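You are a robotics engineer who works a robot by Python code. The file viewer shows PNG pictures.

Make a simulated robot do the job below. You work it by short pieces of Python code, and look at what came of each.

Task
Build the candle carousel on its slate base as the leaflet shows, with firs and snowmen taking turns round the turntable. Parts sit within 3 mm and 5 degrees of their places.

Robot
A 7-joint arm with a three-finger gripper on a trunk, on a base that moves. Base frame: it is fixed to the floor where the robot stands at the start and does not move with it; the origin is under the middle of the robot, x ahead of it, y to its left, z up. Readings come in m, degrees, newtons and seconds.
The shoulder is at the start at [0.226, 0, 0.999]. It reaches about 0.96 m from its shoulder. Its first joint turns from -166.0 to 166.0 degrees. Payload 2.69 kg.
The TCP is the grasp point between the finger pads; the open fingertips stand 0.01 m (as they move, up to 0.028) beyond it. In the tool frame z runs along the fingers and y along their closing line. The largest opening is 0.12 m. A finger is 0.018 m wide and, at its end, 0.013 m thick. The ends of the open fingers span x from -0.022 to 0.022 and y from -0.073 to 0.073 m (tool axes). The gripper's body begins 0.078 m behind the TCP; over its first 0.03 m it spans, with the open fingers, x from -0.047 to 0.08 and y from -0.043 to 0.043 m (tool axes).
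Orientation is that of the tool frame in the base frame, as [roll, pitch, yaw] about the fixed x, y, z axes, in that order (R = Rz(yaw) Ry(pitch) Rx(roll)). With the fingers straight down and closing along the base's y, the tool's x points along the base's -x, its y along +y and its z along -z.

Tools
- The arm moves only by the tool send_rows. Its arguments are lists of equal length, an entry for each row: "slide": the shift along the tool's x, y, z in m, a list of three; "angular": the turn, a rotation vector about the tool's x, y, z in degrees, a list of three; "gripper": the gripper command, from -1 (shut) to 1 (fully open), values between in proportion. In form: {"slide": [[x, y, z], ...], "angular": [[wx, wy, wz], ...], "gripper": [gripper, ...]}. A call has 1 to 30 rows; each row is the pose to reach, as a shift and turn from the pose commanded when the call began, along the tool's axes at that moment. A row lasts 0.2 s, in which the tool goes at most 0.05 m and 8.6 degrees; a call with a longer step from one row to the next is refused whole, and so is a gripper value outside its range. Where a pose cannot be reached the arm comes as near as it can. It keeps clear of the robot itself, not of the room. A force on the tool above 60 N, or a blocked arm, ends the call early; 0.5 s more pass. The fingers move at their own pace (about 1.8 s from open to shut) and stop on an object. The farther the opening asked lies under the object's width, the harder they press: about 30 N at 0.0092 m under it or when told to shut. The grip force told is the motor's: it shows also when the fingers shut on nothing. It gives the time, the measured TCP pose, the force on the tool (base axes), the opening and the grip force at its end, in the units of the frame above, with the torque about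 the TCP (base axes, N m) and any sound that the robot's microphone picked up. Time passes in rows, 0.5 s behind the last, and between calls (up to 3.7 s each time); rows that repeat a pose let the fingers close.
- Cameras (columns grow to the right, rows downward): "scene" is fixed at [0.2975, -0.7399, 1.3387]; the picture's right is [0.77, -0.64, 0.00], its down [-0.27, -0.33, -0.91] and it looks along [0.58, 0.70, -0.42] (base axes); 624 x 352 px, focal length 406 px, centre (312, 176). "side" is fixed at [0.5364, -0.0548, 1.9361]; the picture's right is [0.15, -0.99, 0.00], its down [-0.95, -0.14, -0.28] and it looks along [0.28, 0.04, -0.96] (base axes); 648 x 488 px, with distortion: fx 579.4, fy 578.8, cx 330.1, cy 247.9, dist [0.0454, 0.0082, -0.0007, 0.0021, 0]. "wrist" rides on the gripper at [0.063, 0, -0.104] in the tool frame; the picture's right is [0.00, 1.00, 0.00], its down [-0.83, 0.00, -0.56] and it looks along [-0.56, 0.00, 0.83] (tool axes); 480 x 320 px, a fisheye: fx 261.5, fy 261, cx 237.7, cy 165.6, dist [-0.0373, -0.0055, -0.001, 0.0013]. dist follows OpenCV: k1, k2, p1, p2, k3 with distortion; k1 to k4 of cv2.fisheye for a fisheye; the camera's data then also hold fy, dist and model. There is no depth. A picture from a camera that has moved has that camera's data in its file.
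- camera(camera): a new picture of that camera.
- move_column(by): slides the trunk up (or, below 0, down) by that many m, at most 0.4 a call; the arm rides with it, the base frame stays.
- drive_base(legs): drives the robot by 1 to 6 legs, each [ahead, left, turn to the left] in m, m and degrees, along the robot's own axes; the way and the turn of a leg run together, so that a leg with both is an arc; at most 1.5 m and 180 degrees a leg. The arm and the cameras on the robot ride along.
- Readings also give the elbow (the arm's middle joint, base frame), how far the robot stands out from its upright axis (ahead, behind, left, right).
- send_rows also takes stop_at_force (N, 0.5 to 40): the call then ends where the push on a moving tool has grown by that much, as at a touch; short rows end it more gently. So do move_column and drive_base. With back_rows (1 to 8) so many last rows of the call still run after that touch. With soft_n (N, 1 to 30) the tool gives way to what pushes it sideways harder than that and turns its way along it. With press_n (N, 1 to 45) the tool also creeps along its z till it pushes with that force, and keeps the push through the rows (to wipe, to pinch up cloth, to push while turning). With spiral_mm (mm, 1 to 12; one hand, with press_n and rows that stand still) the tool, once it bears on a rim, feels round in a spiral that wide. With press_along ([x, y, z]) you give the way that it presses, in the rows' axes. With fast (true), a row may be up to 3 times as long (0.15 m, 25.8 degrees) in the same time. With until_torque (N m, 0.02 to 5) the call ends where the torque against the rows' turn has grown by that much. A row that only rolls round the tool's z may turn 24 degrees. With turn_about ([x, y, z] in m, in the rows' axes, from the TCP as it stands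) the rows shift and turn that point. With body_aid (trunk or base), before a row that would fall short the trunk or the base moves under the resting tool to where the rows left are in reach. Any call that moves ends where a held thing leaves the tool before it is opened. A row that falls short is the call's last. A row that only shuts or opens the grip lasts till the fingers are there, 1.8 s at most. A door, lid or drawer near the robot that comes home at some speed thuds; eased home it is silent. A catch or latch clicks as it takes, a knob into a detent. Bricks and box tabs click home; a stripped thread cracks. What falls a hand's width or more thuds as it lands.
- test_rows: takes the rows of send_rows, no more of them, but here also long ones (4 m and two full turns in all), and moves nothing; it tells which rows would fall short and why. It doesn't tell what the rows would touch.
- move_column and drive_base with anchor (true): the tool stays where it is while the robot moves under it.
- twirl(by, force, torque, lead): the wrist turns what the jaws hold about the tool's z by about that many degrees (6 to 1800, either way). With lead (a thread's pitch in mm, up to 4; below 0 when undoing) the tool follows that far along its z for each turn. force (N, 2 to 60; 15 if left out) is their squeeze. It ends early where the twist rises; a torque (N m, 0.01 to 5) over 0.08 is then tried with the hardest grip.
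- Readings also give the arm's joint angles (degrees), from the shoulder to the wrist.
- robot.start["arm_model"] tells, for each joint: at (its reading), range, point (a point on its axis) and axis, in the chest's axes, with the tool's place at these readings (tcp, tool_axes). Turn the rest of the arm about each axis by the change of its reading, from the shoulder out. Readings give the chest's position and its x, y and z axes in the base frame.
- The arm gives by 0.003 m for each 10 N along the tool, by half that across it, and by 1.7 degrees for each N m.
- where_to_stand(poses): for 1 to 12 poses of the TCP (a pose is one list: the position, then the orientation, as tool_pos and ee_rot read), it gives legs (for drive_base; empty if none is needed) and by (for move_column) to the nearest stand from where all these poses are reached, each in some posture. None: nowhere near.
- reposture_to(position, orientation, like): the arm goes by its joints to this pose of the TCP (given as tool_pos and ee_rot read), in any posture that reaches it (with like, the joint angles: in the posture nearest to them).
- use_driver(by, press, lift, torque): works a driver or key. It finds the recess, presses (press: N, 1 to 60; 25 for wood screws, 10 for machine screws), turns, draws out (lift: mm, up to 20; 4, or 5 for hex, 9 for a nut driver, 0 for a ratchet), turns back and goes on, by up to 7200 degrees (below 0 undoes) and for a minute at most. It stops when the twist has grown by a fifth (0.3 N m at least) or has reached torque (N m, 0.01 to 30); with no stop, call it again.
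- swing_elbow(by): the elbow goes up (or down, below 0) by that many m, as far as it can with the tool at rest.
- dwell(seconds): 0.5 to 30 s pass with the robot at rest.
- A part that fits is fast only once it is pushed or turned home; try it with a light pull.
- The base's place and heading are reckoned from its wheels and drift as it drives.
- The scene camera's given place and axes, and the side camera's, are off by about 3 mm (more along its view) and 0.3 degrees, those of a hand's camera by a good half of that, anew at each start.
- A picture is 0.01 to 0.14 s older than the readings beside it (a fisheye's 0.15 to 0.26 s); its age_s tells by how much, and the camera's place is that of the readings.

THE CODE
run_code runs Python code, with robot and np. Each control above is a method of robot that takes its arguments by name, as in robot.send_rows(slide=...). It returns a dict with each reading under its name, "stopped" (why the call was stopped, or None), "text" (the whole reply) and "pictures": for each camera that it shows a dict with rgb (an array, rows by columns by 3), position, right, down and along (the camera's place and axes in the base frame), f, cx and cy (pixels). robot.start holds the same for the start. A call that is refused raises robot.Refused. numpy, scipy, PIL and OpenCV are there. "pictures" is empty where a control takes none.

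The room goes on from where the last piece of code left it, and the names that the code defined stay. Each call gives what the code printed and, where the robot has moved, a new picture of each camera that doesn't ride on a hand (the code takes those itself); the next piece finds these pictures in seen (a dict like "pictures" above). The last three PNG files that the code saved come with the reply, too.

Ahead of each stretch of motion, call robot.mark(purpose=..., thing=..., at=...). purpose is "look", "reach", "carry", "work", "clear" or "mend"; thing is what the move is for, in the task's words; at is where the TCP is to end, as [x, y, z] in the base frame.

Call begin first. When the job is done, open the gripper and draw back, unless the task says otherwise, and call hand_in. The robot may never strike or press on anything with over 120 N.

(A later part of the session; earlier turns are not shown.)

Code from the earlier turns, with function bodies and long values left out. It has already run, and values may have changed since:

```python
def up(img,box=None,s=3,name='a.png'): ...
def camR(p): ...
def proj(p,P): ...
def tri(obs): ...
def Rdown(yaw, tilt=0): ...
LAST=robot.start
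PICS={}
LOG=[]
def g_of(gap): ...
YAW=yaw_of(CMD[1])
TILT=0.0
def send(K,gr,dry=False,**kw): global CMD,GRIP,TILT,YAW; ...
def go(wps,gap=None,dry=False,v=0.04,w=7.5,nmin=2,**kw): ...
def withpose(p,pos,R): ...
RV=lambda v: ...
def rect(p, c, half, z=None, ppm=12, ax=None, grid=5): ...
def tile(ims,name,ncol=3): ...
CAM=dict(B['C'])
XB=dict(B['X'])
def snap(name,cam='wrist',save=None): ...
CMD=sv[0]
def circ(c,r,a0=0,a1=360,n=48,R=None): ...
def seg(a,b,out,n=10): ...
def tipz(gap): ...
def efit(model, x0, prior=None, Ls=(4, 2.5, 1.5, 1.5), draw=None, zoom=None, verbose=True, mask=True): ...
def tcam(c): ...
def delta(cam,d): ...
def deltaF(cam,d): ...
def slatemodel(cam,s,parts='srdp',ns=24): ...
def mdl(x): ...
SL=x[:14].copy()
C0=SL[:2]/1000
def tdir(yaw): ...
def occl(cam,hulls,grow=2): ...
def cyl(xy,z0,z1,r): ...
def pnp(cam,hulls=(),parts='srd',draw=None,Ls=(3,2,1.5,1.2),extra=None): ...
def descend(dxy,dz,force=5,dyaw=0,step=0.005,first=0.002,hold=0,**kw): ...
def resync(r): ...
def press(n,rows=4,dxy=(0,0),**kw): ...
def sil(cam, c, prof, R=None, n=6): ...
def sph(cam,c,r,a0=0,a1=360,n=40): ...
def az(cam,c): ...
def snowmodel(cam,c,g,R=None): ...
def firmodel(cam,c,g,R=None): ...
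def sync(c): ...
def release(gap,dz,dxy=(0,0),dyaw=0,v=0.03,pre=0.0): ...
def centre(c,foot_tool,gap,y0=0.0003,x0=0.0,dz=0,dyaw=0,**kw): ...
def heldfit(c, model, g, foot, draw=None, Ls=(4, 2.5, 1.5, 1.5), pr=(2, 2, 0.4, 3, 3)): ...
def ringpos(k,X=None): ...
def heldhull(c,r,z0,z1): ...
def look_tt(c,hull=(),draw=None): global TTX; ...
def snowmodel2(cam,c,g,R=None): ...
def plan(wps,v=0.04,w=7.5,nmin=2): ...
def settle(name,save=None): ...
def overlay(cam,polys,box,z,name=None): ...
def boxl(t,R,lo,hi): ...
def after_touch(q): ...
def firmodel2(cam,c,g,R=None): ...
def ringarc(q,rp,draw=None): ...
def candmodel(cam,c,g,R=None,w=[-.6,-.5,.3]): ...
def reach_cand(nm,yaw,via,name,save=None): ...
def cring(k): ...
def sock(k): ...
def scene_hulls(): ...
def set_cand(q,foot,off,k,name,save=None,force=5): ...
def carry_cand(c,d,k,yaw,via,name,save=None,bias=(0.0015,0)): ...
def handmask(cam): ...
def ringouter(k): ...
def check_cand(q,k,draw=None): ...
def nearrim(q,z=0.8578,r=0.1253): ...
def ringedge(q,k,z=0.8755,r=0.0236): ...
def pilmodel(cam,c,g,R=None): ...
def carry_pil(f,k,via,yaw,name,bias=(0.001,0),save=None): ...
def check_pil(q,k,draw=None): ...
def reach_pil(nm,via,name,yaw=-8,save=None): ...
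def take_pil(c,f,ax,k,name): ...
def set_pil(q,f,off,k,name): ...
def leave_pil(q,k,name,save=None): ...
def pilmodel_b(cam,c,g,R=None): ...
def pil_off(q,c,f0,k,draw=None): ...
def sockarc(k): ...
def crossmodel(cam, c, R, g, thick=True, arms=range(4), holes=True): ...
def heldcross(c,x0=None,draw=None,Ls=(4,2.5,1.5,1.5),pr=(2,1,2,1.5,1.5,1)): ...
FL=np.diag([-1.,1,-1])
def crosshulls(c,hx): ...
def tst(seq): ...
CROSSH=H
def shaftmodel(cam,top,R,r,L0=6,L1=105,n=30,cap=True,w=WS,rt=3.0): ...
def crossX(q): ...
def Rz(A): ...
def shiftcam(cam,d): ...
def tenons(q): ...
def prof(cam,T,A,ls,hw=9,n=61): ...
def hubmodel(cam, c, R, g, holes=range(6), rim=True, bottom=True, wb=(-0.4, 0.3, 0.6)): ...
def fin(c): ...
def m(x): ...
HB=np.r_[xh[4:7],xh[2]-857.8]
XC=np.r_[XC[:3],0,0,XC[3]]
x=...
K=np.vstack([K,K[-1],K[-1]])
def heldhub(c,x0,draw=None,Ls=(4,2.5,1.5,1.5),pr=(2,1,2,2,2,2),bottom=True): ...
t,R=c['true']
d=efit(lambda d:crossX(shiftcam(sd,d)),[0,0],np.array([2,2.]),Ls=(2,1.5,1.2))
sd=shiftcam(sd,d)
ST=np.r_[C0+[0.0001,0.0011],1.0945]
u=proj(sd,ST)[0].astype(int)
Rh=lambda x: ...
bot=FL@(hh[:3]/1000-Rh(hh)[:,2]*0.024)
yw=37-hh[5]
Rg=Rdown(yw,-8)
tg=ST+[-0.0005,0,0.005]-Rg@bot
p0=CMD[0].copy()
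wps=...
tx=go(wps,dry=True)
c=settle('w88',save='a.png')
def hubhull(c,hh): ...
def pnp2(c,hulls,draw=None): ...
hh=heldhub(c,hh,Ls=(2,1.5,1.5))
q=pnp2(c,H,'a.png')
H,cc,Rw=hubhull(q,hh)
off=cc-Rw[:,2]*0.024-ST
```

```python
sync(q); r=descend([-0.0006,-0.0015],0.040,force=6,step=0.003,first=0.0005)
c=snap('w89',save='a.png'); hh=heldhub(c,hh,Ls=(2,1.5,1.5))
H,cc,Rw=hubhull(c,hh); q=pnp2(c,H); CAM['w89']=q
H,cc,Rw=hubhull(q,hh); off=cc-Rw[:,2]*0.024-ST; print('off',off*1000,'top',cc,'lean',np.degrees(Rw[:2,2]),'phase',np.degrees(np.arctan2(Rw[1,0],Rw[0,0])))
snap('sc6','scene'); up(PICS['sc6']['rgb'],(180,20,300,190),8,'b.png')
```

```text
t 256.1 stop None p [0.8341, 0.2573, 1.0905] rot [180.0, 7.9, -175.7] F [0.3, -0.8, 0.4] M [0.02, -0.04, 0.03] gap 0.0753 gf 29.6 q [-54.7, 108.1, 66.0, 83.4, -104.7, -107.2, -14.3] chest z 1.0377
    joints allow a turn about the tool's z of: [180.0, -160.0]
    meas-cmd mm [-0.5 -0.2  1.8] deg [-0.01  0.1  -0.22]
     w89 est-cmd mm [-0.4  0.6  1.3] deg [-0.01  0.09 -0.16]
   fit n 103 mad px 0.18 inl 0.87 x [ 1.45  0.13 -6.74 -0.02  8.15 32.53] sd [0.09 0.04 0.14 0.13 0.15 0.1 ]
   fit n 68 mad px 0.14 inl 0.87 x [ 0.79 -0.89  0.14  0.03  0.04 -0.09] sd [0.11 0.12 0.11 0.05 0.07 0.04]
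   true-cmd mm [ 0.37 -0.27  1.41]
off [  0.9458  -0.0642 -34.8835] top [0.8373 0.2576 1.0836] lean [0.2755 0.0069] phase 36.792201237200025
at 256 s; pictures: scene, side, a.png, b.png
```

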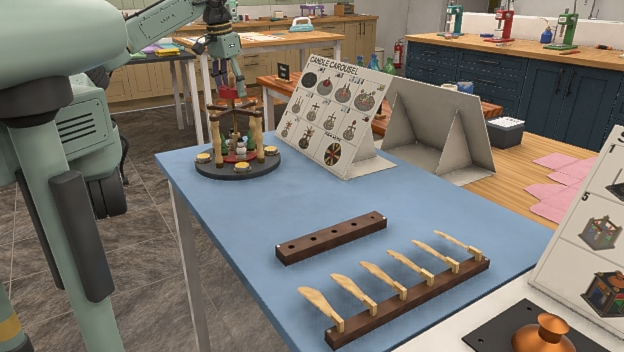

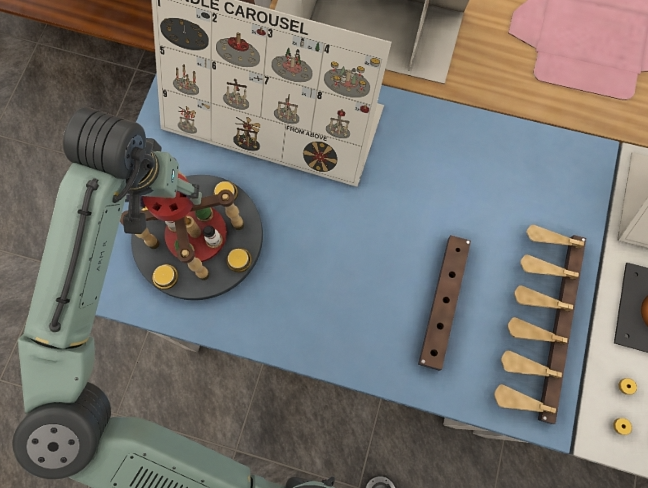

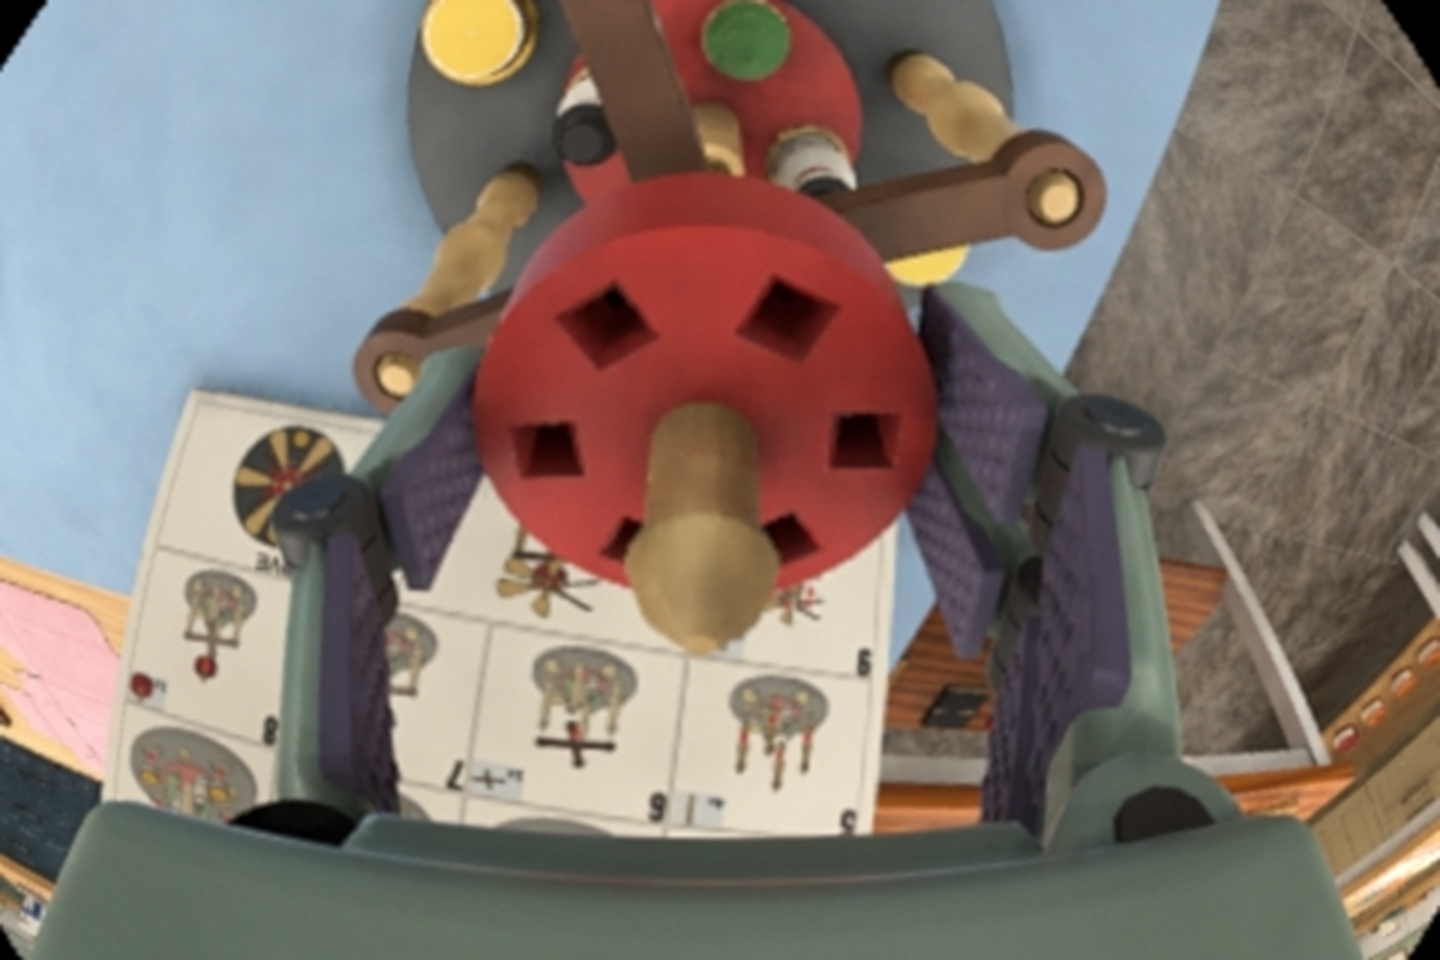

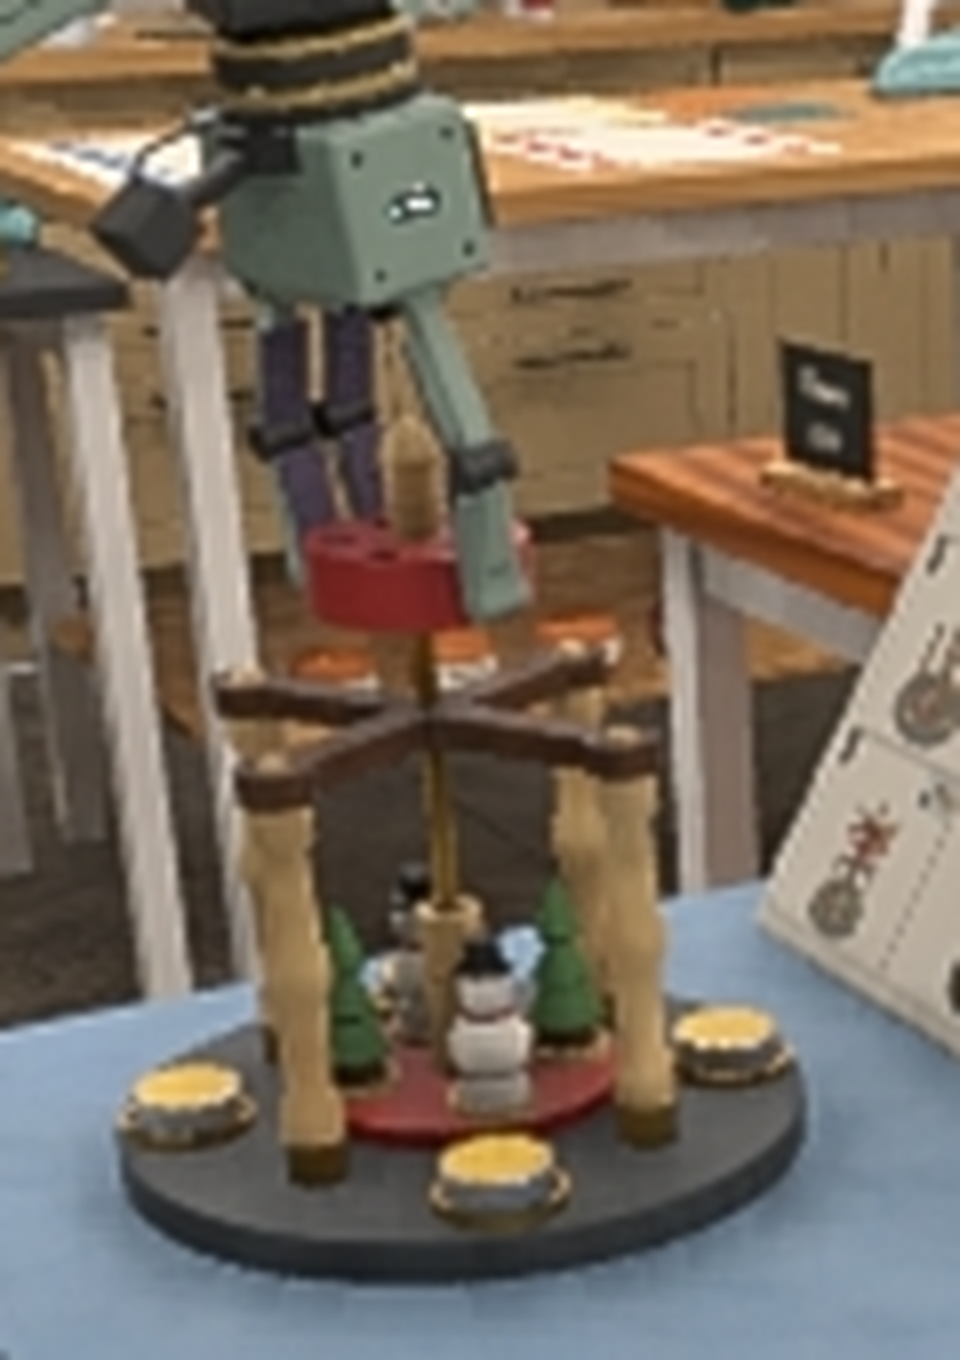

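```python
sync(q); r=descend([-0.0005,-0.0003],0.022,force=6,step=0.003,first=0.002)
c=snap('w90',save='a.png'); hh=heldhub(c,hh,Ls=(2,1.5,1.5))
H,cc,Rw=hubhull(c,hh); q=pnp2(c,H); CAM['w90']=q
H,cc,Rw=hubhull(q,hh); off=cc-Rw[:,2]*0.024-ST; print('off',off*1000,'top',cc,'lean',np.degrees(Rw[:2,2]),'phase',np.degrees(np.arctan2(Rw[1,0],Rw[0,0])))
```

```text
t 257.2 stop stopped in row 3: the force on the tool changed by as much as was asked; the commanded pose now lies on the row's line, as far along as the tool got p [0.8349, 0.256, 1.0896] rot [180.0, 7.9, -175.7] F [0.3, 0.7, -0.1] M [0.03, 0.01, 0.0] gap 0.0753 gf 30.0 q [-54.6, 107.9, 65.8, 83.6, -104.7, -107.4, -14.6] chest z 1.0376
    joints allow a turn about the tool's z of: [180.0, -160.0] | stopped in row 3: the force on the tool changed by as much as was asked; the commanded pose now lies on the row's line, as far along as the tool got
    meas-cmd mm [ 0.5 -1.  21.5] deg [-0.01  0.1  -0.22]
     w90 est-cmd mm [ 0.1 -0.8  0.1] deg [ 0.    0.13 -0.16]
   fit n 104 mad px 0.2 inl 0.88 x [ 1.5   0.15 -6.81 -0.    8.08 32.56] sd [0.08 0.04 0.14 0.13 0.15 0.1 ]
   fit n 65 mad px 0.11 inl 0.91 x [ 0.41  0.28 -0.17 -0.01  0.04 -0.09] sd [0.11 0.12 0.11 0.04 0.07 0.04]
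   true-cmd mm [ 0.5  -0.51 -0.03]
off [  1.0051  -0.8583 -35.4667] top [0.8373 0.2568 1.083 ] lean [0.2549 0.0104] phase 36.83024481553922
at 257 s; pictures: scene, side, a.png
```

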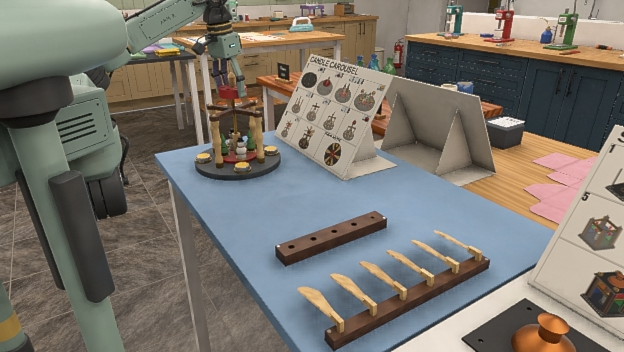

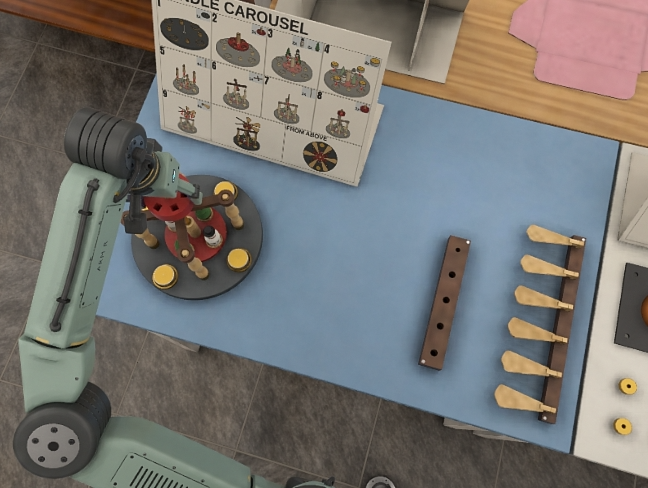

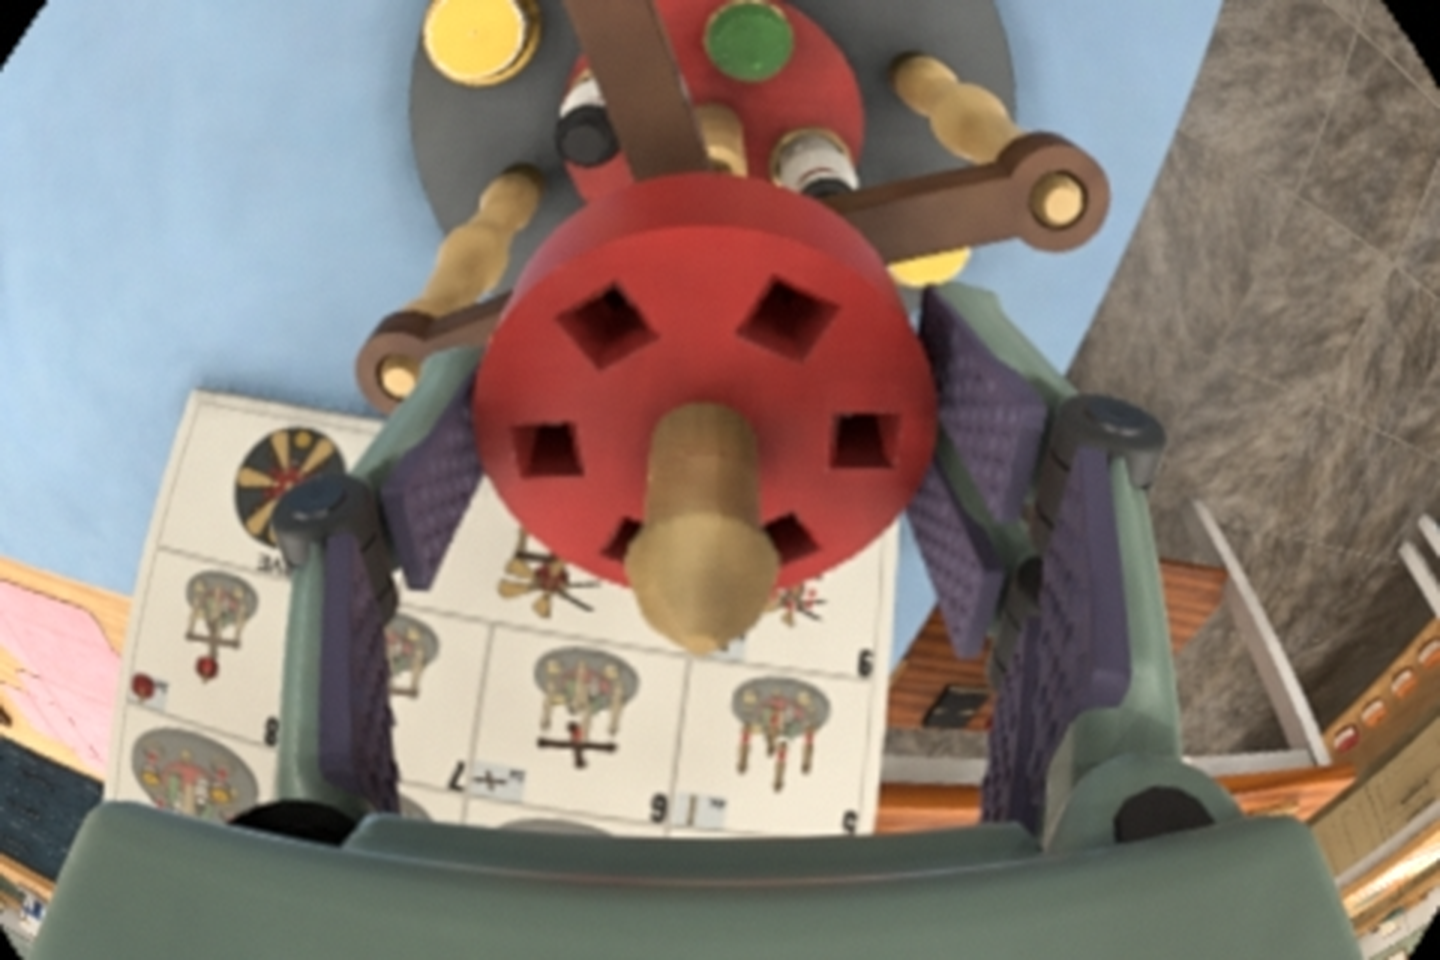

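```python
print(XB['scr3'],XB['scr4'],XB['scr1'],XB['scr2'])
ims=[rect(CAM[n],[0.77,-0.395],(75,190),z=0.901,ppm=2.6,grid=10) for n in ['w60','w70','sd5','sc5']]
tile(ims,'a.png',4)
up(PICS['w45']['rgb'],None,3,'b.png')
up(PICS['w27']['rgb'],None,3,'c.png')
```

```text
[ 0.5981 -0.4163  0.8766] [ 0.9357 -0.4728  0.8777] [ 0.6616 -0.1983  0.8802] [ 0.8965 -0.2588  0.8818]
at 257 s; pictures: a.png, b.png, c.png
```

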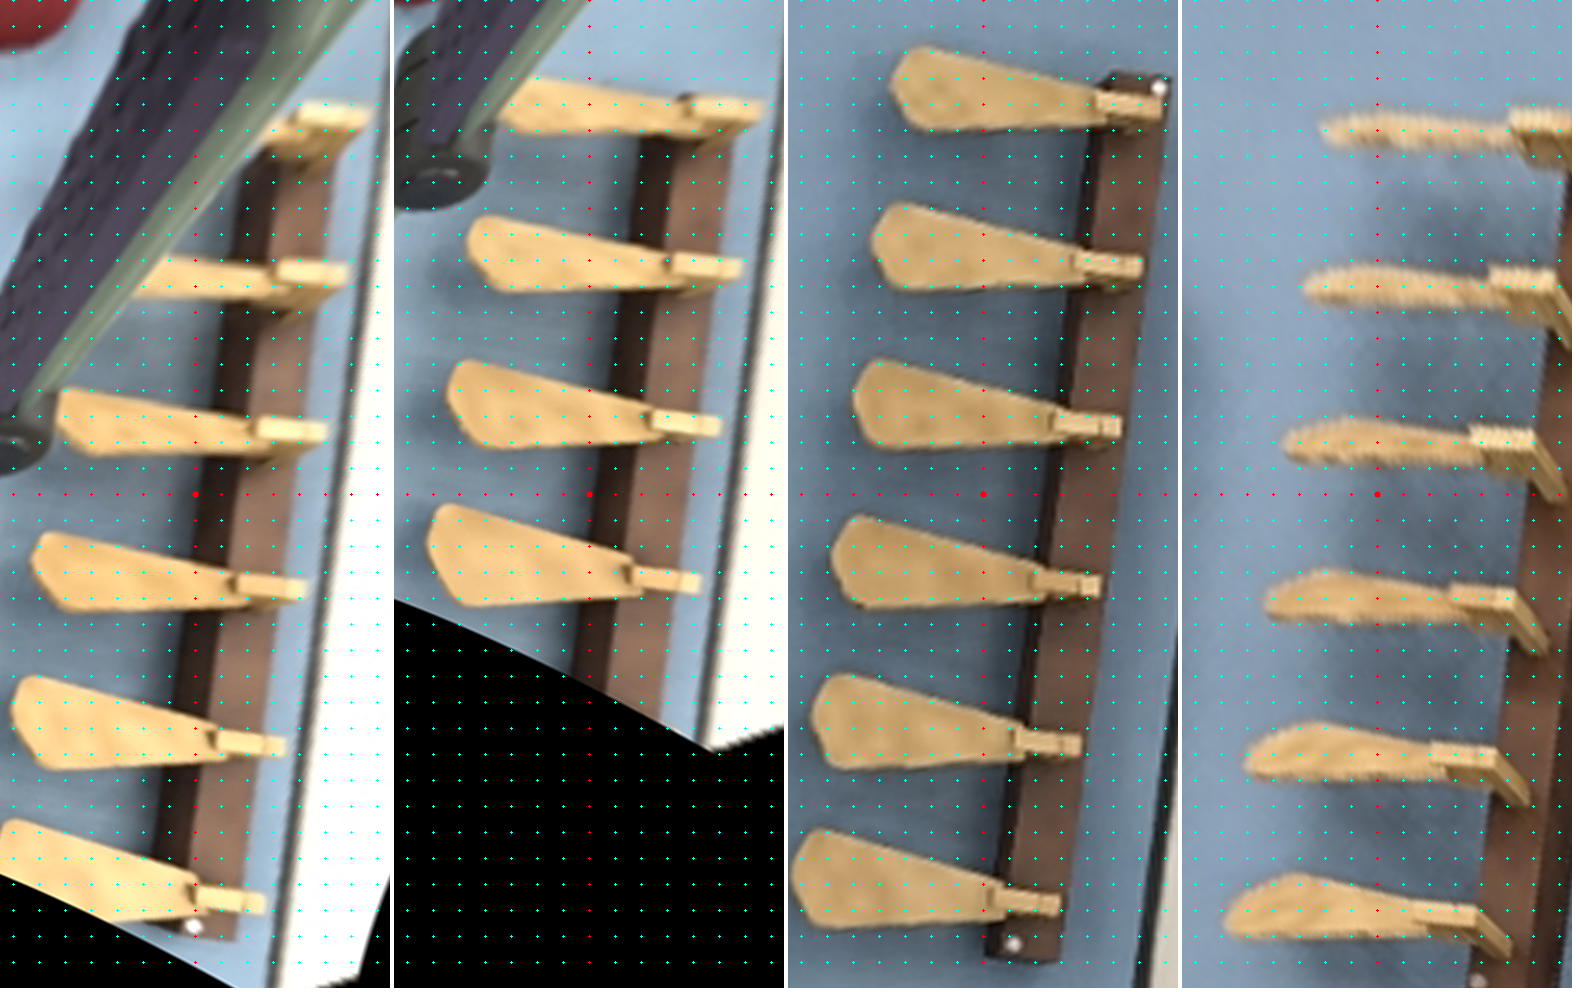

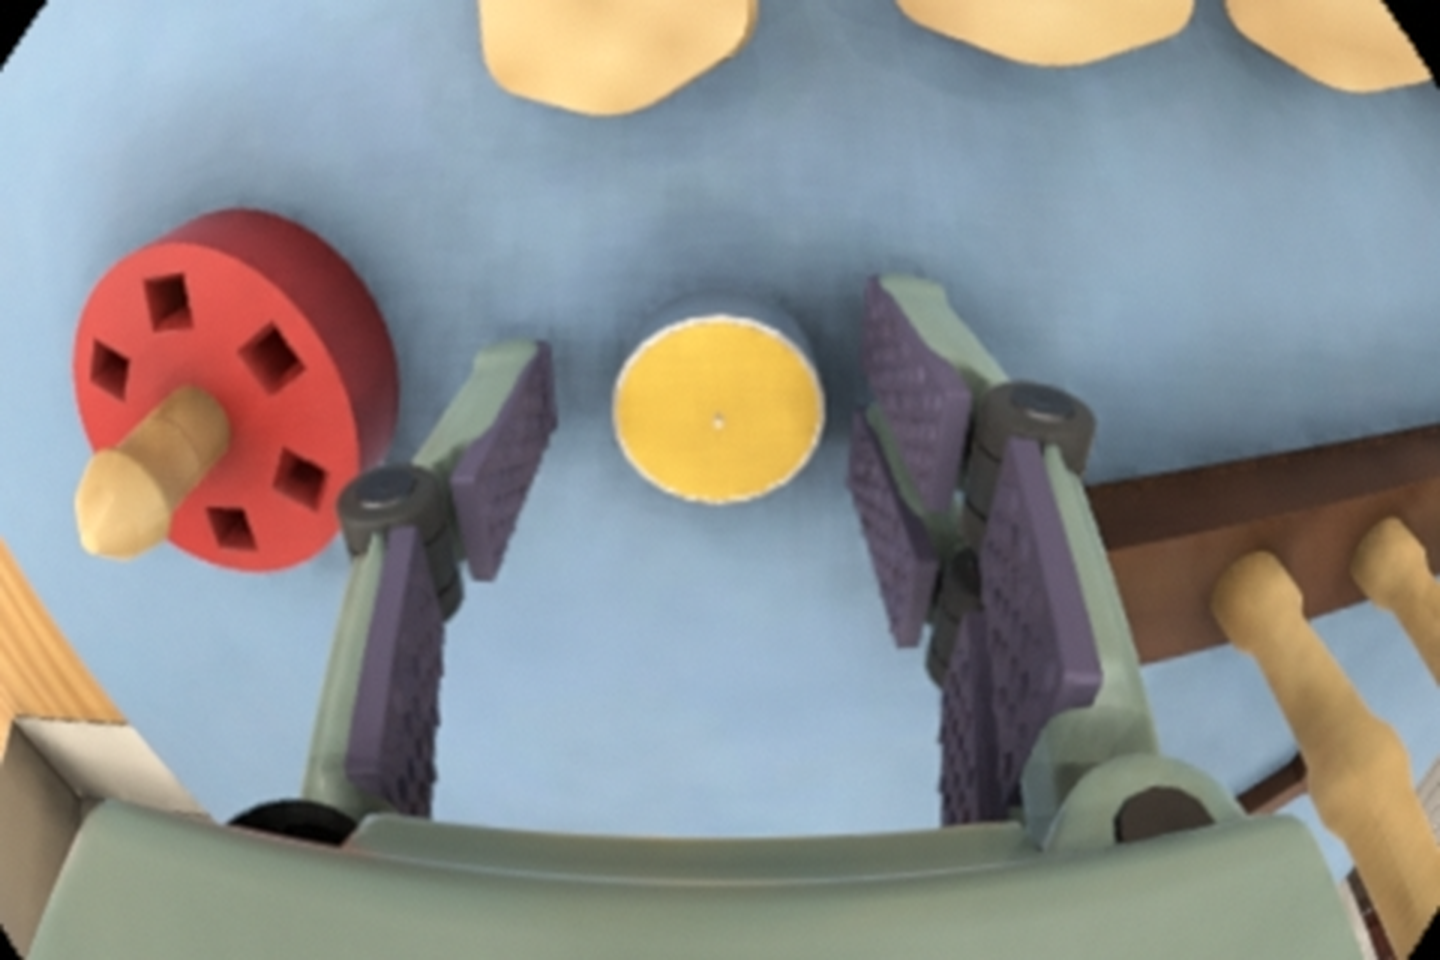

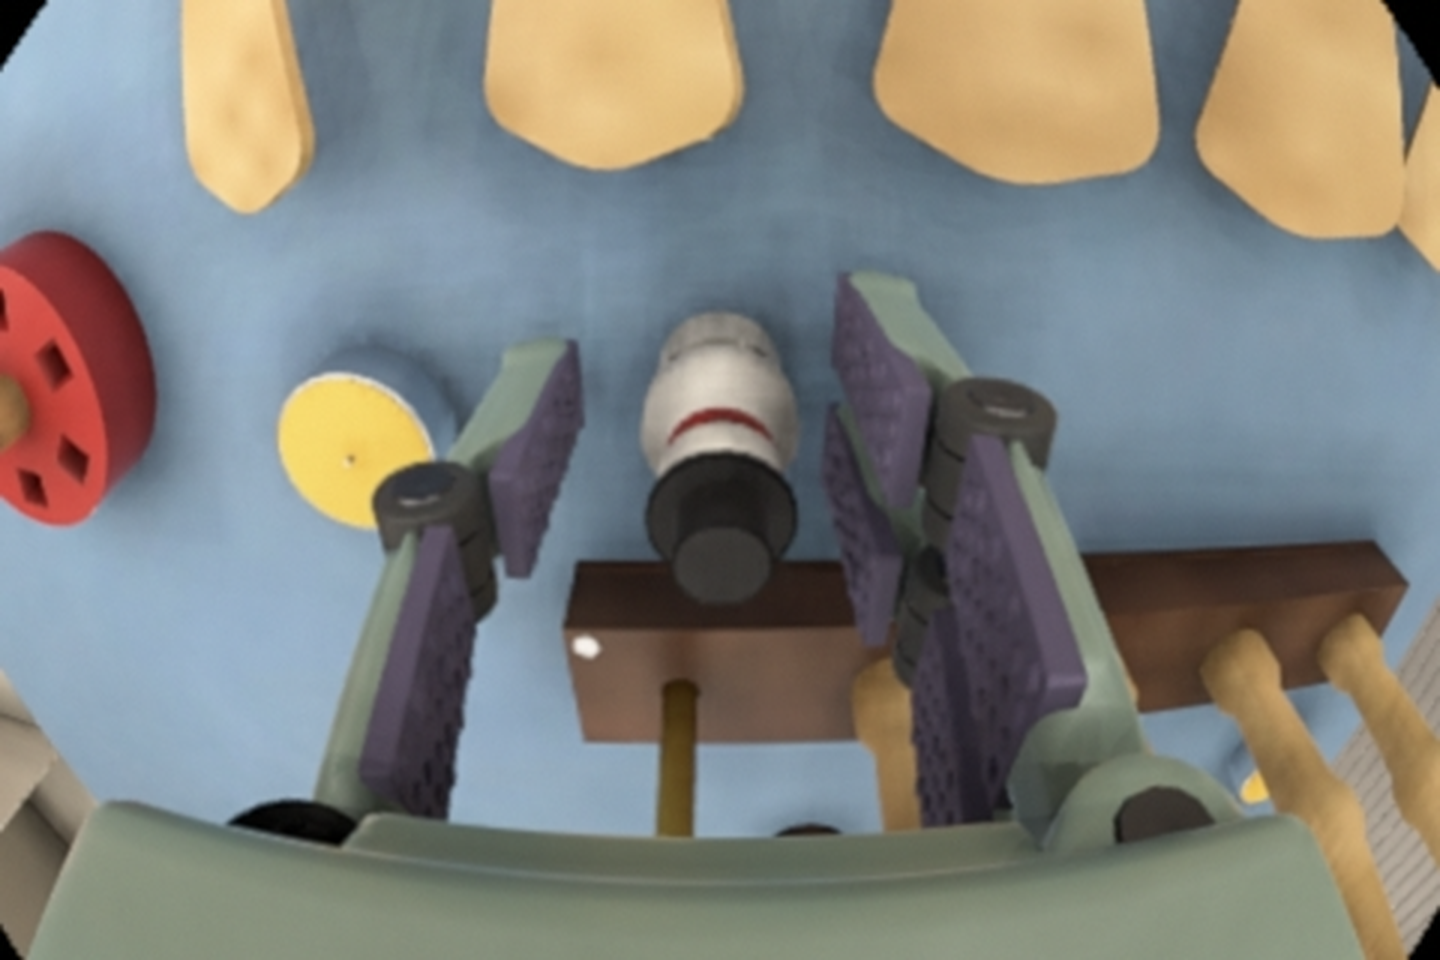

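```python
def r2u(cam,px,py,x0):  # pixel in the tiled rect view -> image px
    P=np.array([0.77-(py/2.6-190)/1000,-0.395-((px-x0)/2.6-75)/1000,0.901]); return proj(cam,P)[0]
w6=lambda x,y:np.array([(x+.5)/6-.5,(y+.5)/6-.5])
sd=CAM['sd5']; w60=CAM['w60']
pts={'rearA':((172,490),(1081,737)),'rearB':((182,527),(1079,755)),'frontA':((268,455),(1017,730)),'frontB':((276,496),(1015,748)),
 'vrootA':((245,447),(1013,756)),'vrootB':((280,510),(1024,724)),'outA':((540,290),(840,768)),'tip':((657,412),(812,718)),'outB':((645,497),(838,675))}
pts['rearA'],pts['rearB']=((172,490),(1079,755)),((182,527),(1081,737)); pts['frontA'],pts['frontB']=((268,455),(1015,748)),((276,496),(1017,730))
o=np.array([0.6735,-0.4285,0.9035]); Rb=RV([0,0,82.9])
for k,(a,b) in pts.items():
    X,res=tri([(w60,w6(*a)),(sd,r2u(sd,b[0],b[1],788))]); print(k,np.round(X,4),np.round(Rb.T@(X-o)*1000,1),res)
ims=[rect(CAM[n],o+[0,0,0],(62,28),ppm=12,ax=(Rb[:,0],np.array([0,0,-1.]))) for n in ['sc5']]
P=o+Rb[:,0]*0.045+[0,0,-0.005]
ims=[rect(CAM['sc5'],P,(62,28),ppm=12,ax=(Rb[:,0],np.array([0,0,-1.])))]
P2=P+Rb[:,1]*-0.062*4
ims+=[rect(CAM[n],P2,(62,28),ppm=12,ax=(Rb[:,0],np.array([0,0,-1.]))) for n in ('w50',)]
tile(ims,'a.png',1)
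up(PICS['w80']['rgb'],(0,0,150,150),10,'b.png'); up(PICS['w70']['rgb'],(10,0,160,200),7,'c.png')
```

```text
rearA [ 0.6695 -0.4331  0.8975] [-5.   3.4 -6. ] [array([0. , 0.5]), array([-0.1,  0.3])]
rearB [ 0.6768 -0.4342  0.8968] [-5.3 -3.9 -6.7] [array([0. , 0.3]), array([-0. ,  0.2])]
frontA [ 0.6724 -0.4098  0.8932] [ 18.4   3.4 -10.3] [array([0. , 0.9]), array([-0.2,  0.5])]
frontB [ 0.6797 -0.4107  0.8932] [ 18.5  -4.  -10.3] [array([0.1, 0.6]), array([-0.1,  0.3])]
vrootA [ 0.6686 -0.406   0.9023] [21.8  7.7 -1.2] [array([0. , 0.5]), array([-0.1,  0.3])]
vrootB [ 0.6827 -0.415   0.8887] [ 14.6  -7.5 -14.8] [array([0.1, 0.5]), array([-0.1,  0.3])]
outA [ 0.6645 -0.3407  0.8979] [86.  19.8 -5.6] [array([-0.1,  0.6]), array([-0.1,  0.3])]
tip [ 0.6885 -0.335   0.8808] [ 94.7  -3.3 -22.7] [array([-0.1, -1.7]), array([ 0.2, -0.9])]
outB [ 0.7051 -0.3476  0.8709] [ 84.1 -21.3 -32.6] [array([0. , 0.1]), array([-0.,  0.])]
at 257 s; pictures: a.png, b.png, c.png
```

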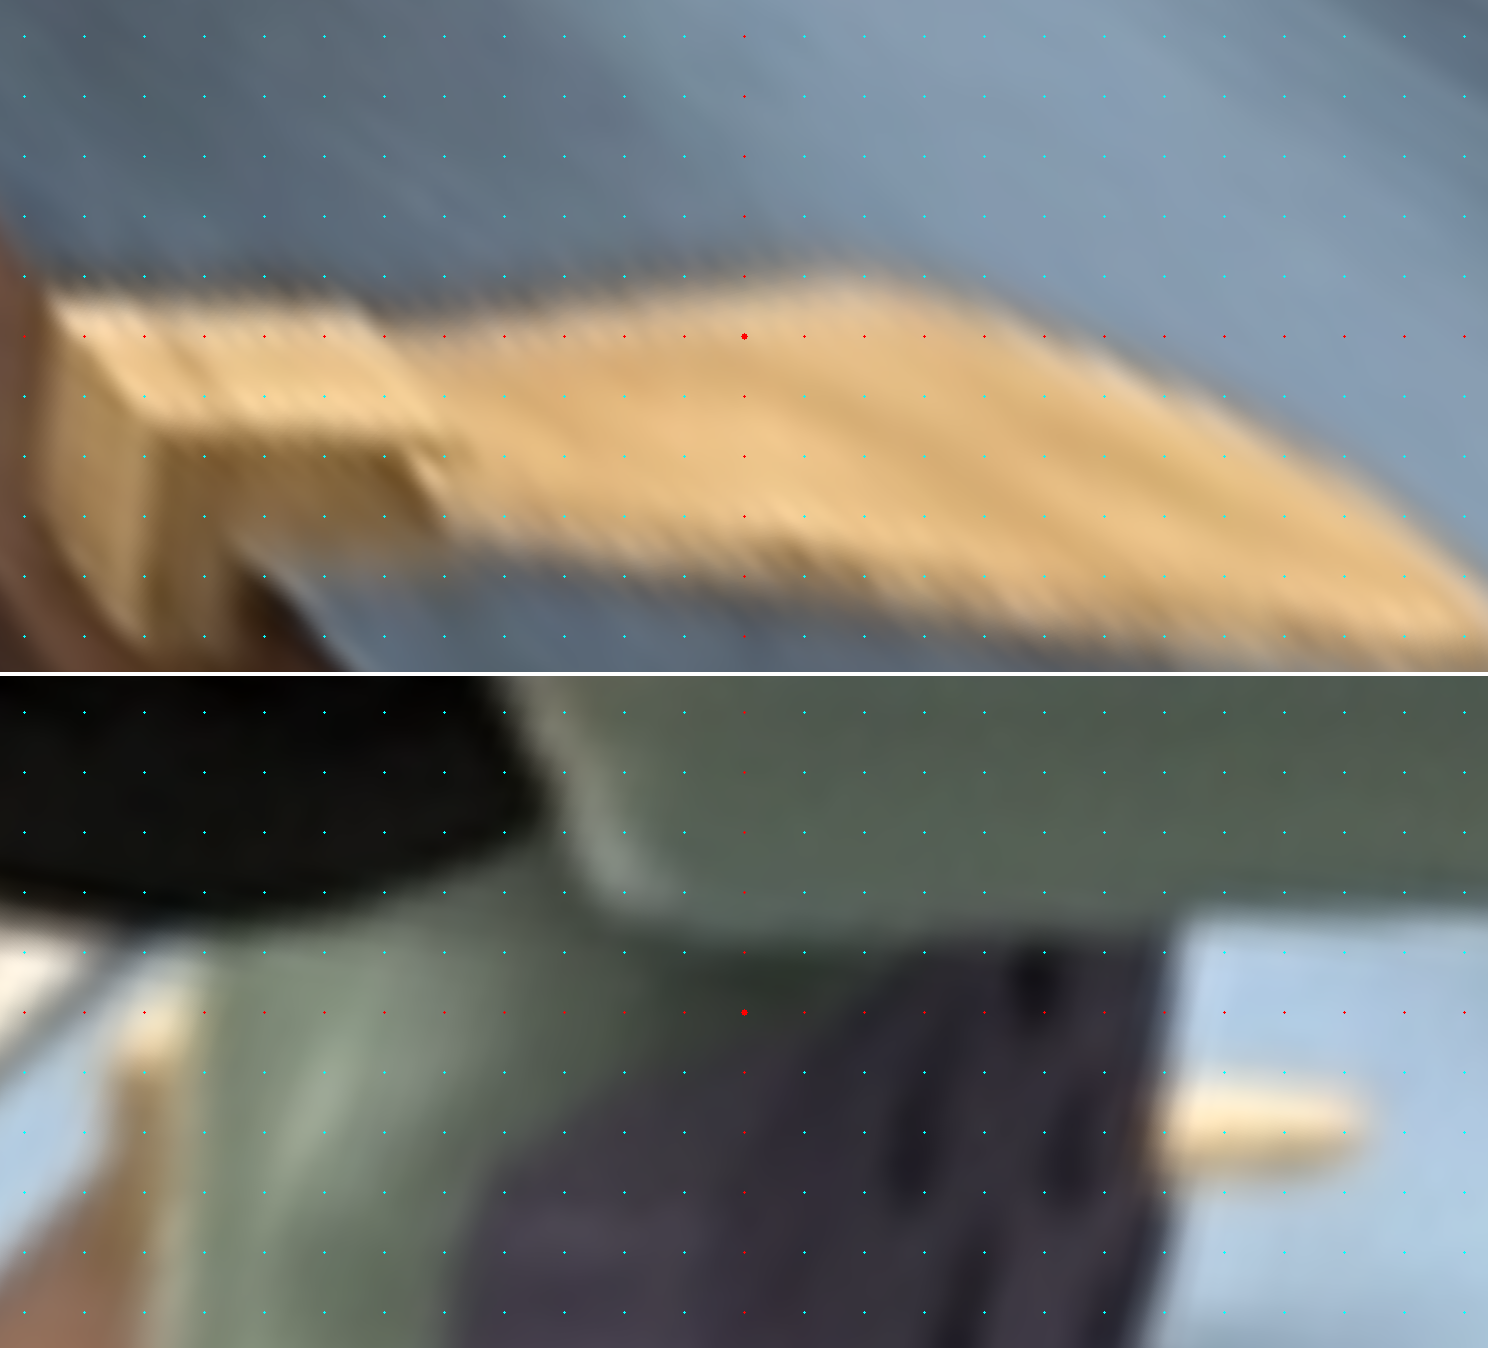

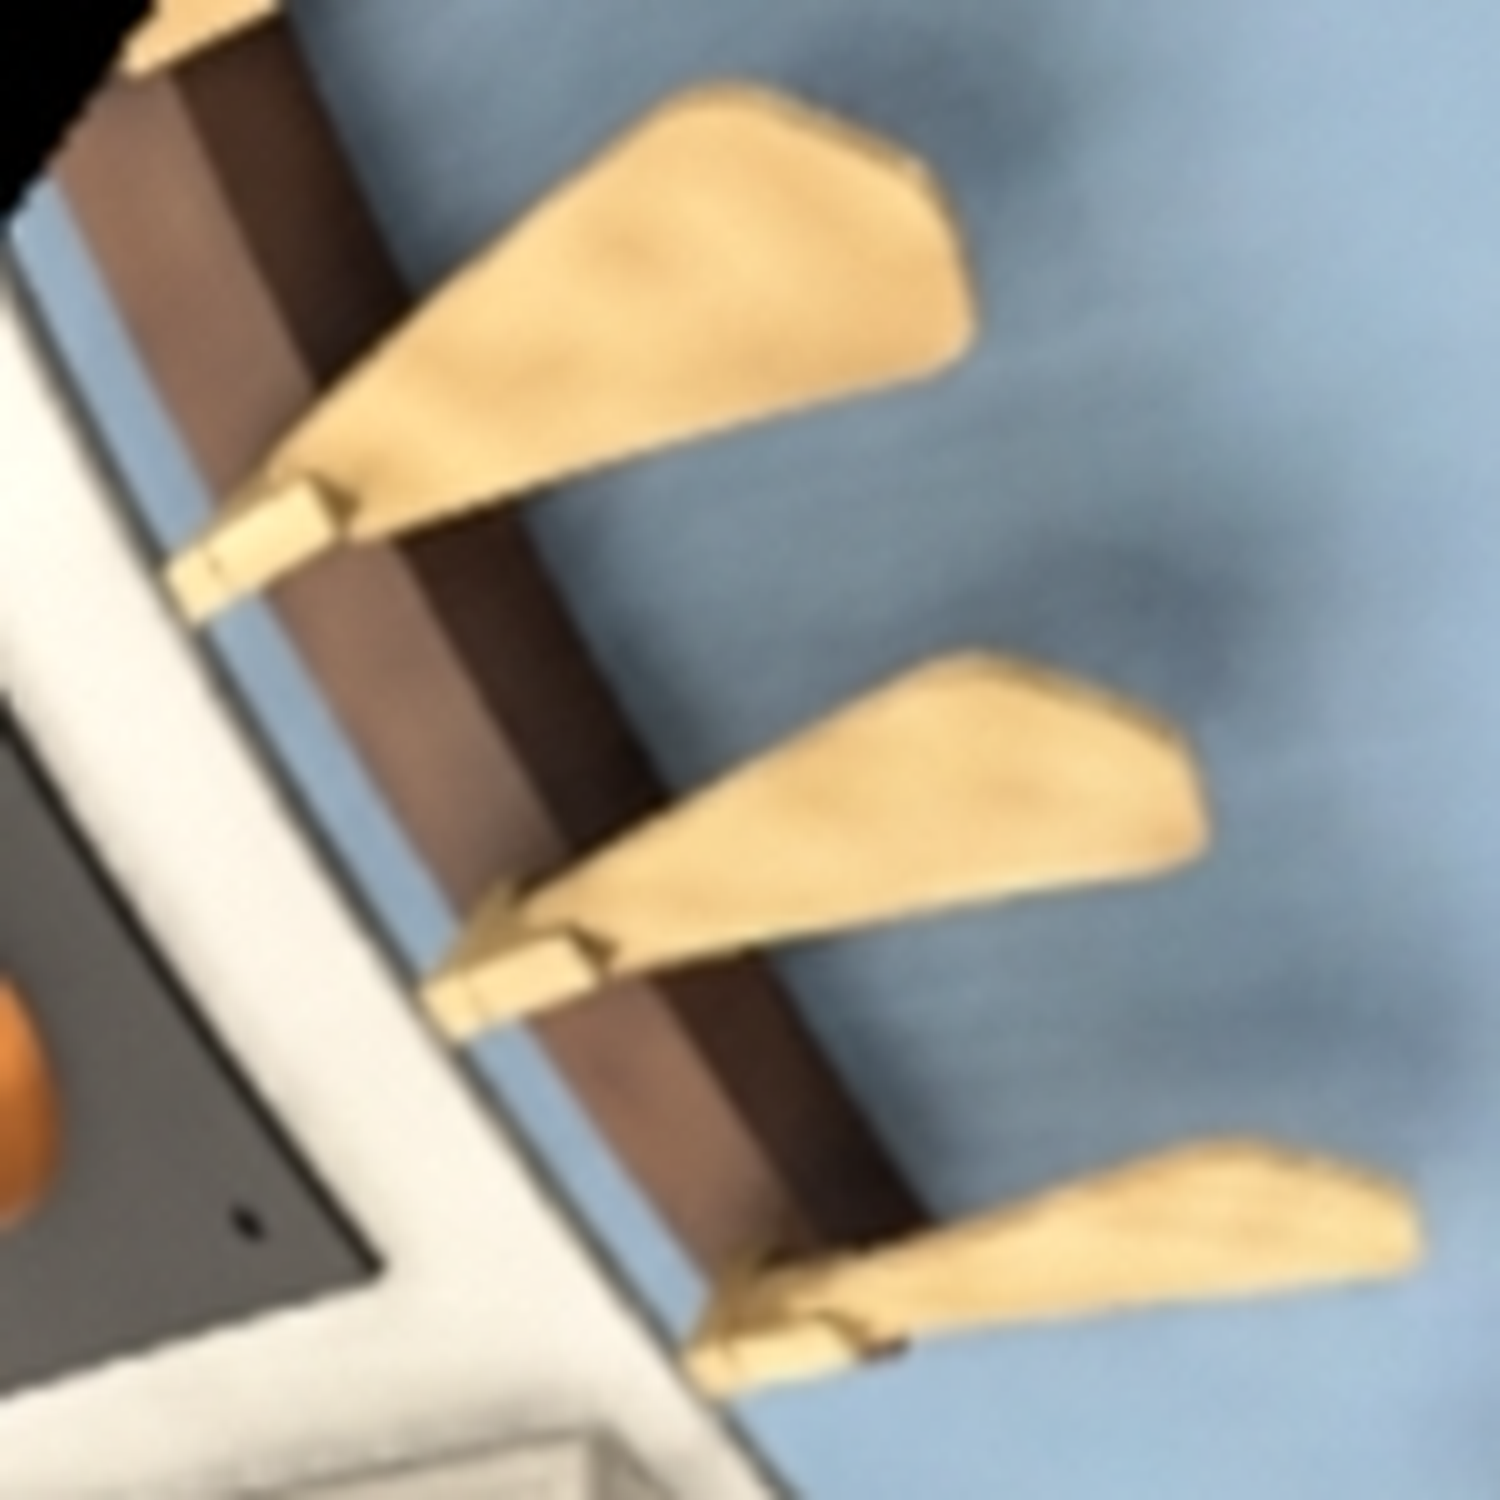

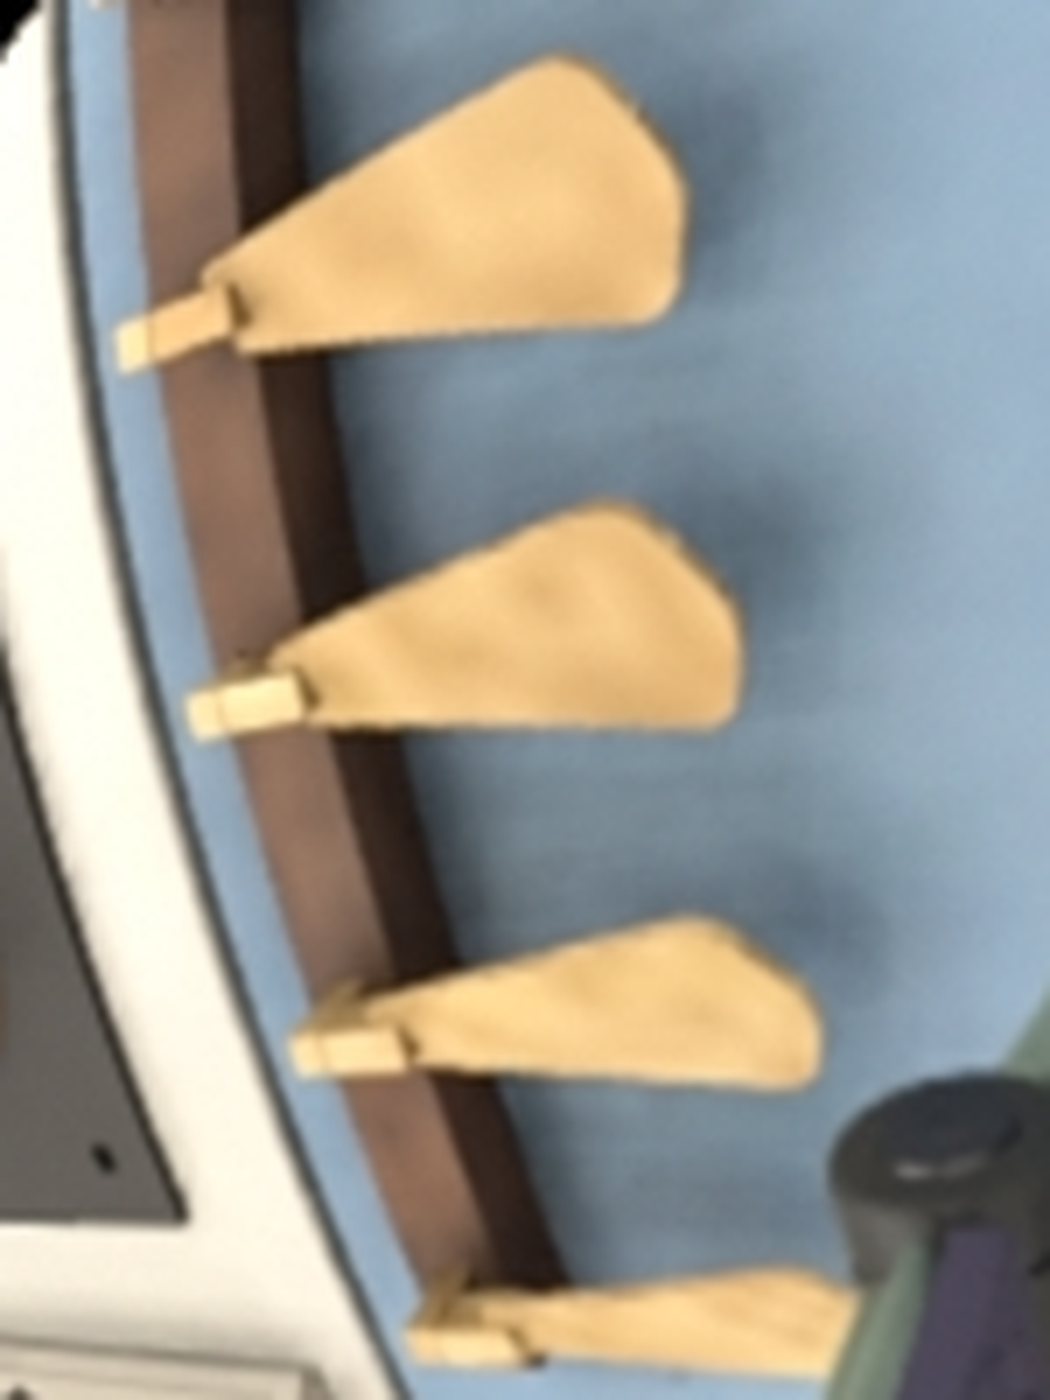

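```python
from scipy.spatial import ConvexHull
from matplotlib.path import Path as MPath
```

```text
Traceback (most recent call last):
  File "code109", line 2, in <module>
    from matplotlib.path import Path as MPath
ModuleNotFoundError: No module named 'matplotlib'
at 257 s; pictures: none, as the robot has not moved
```

```python
# blade frame: origin on the post's axis at the root's top; u along the vane, v left, z up (mm)
# g = a(post half), La(arm end), ha(arm height), u0,w0,u1,w1,u2 (vane outline), zc, pitch, thick, Lp (post length)
G0=np.array([4.0,21,10,19,9,88,23.5,101,-5,35,3,36])
def prisms(g):
    a,La,ha,u0,w0,u1,w1,u2,zc,th,tk,Lp=g[:12]
    rc=lambda u0,u1,b:np.array([[u0,-b],[u1,-b],[u1,b],[u0,b]],float)
    mk=lambda P,z1,z0,R,o:((np.c_[P,np.full(len(P),z1)])@R.T+o,(np.c_[P,np.full(len(P),z0)])@R.T+o)
    I=np.eye(3); Z=np.zeros(3)
    return [mk(rc(-a,La,a),0,-ha,I,Z),mk(rc(-a,a,a),-ha,-Lp,I,Z),mk(np.array([[u0,-w0],[u1,-w1],[u2,0],[u1,w1],[u0,w0]]),tk/2,-tk/2,RV([th,0,0]),np.array([0,0,zc]))]
def bladehulls(o,R,g): return [o+np.vstack(p)@R.T/1000 for p in prisms(g)]
WV=[-.75,-.3,.55]
def blademodel(cam,o,R,g,nv=12,root=True,vroot=True,wr_=1.0):
    cp=cam['position']; out=[]; PR=[(o+T@R.T/1000,o+B@R.T/1000) for T,B in prisms(g)]
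    T,B=PR[2]; up_=T[0]-B[0]; up_/=np.linalg.norm(up_)
    for i,(f0,f1,n) in enumerate([(.04,.88,nv),(.28,.7,4),(.3,.72,4),(.12,.96,nv)]):
        d=T[i+1]-T[i]; N=np.cross(d,up_); N/=np.linalg.norm(N); E=B if (cp-T[i])@N>0 else T
        out.append((cam,seg(E[i]+d*f0,E[i]+d*f1,N,n),WV))
    if vroot:
        d=T[0]-T[4]; N=-R[:,0]; E=B if (cp-T[0])@N>0 else T
        for f0,f1 in((.05,.16),(.84,.95)): out.append((cam,seg(E[4]+d*f0,E[4]+d*f1,N,2),[-.5,-.4,0],0.7))
    if root:
        T,B=PR[0]
        for i,(f0,f1,n) in enumerate([(.08,.8,7),(.25,.75,3),(.2,.92,7),(.25,.75,3)]):
            d=T[(i+1)%4]-T[i]; N=np.cross(d,R[:,2]); N/=np.linalg.norm(N)
            out.append((cam,seg(T[i]+d*f0,T[i]+d*f1,N,n),[-.55,-.4,-.05],wr_))
    return out
def Rb_(azm,droop=0,roll=0): return RV([0,0,azm])@RV([0,droop,0])@RV([roll,0,0])
views=[('w60',[1,2,3]),('w65',[1,2,3]),('w70',[2,3,4]),('w80',[3,4,5]),('w50',[0,1]),('sd5',range(6)),('sc5',[0,1,2,3])]
def rackpose(x,i): 
    return np.r_[x[:2]/1000+i*x[4]/1000*np.array([np.sin(np.radians(x[3])),-np.cos(np.radians(x[3]))]),x[2]/1000],Rb_(x[3],x[5])
def m(x):
    g=np.r_[x[6:17],36]; o=[]
    for j,(n,ii) in enumerate(views):
        k=shiftcam(CAM[n],x[17+2*j:19+2*j])
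        for i in ii: o+=blademodel(k,*rackpose(x,i),g,nv=8,vroot=n[0]=='w')
    return o
x0=np.r_[612.2,-421.6,897,82.9,62,3,G0[:11],np.zeros(14)]
import time; t0=time.time()
xb=efit(m,x0,np.r_[2,2,2,1,.5,1.5, .3,2,.01,2,1.5,3,2,3,1.5,4,.7,np.ones(14)*.6],Ls=(3,2,1.5),draw='a.png',zoom=3); print(time.time()-t0)
```

```text
   fit n 1068 mad px 0.13 inl 0.97 x [ 611.7  -422.34  896.29   82.68   62.17    2.09    3.97   21.93   10.     16.32    8.58   90.26   23.8    99.91   -5.88   29.72    2.36   -0.37   -0.01
    0.32    0.43   -0.19    0.31   -0.08    0.16    0.31    0.33    0.06   -0.34    1.04    1.08] sd [0.18 0.19 0.24 0.03 0.03 0.11 0.02 0.11 0.01 0.23 0.08 0.17 0.1  0.19 0.12 0.36 0.21 0.21 0.16 0.21 0.17 0.22 0.17 0.24 0.18 0.21 0.17 0.13 0.11 0.12 0.12]
28.257965803146362
at 257 s; pictures: none, as the robot has not moved
```

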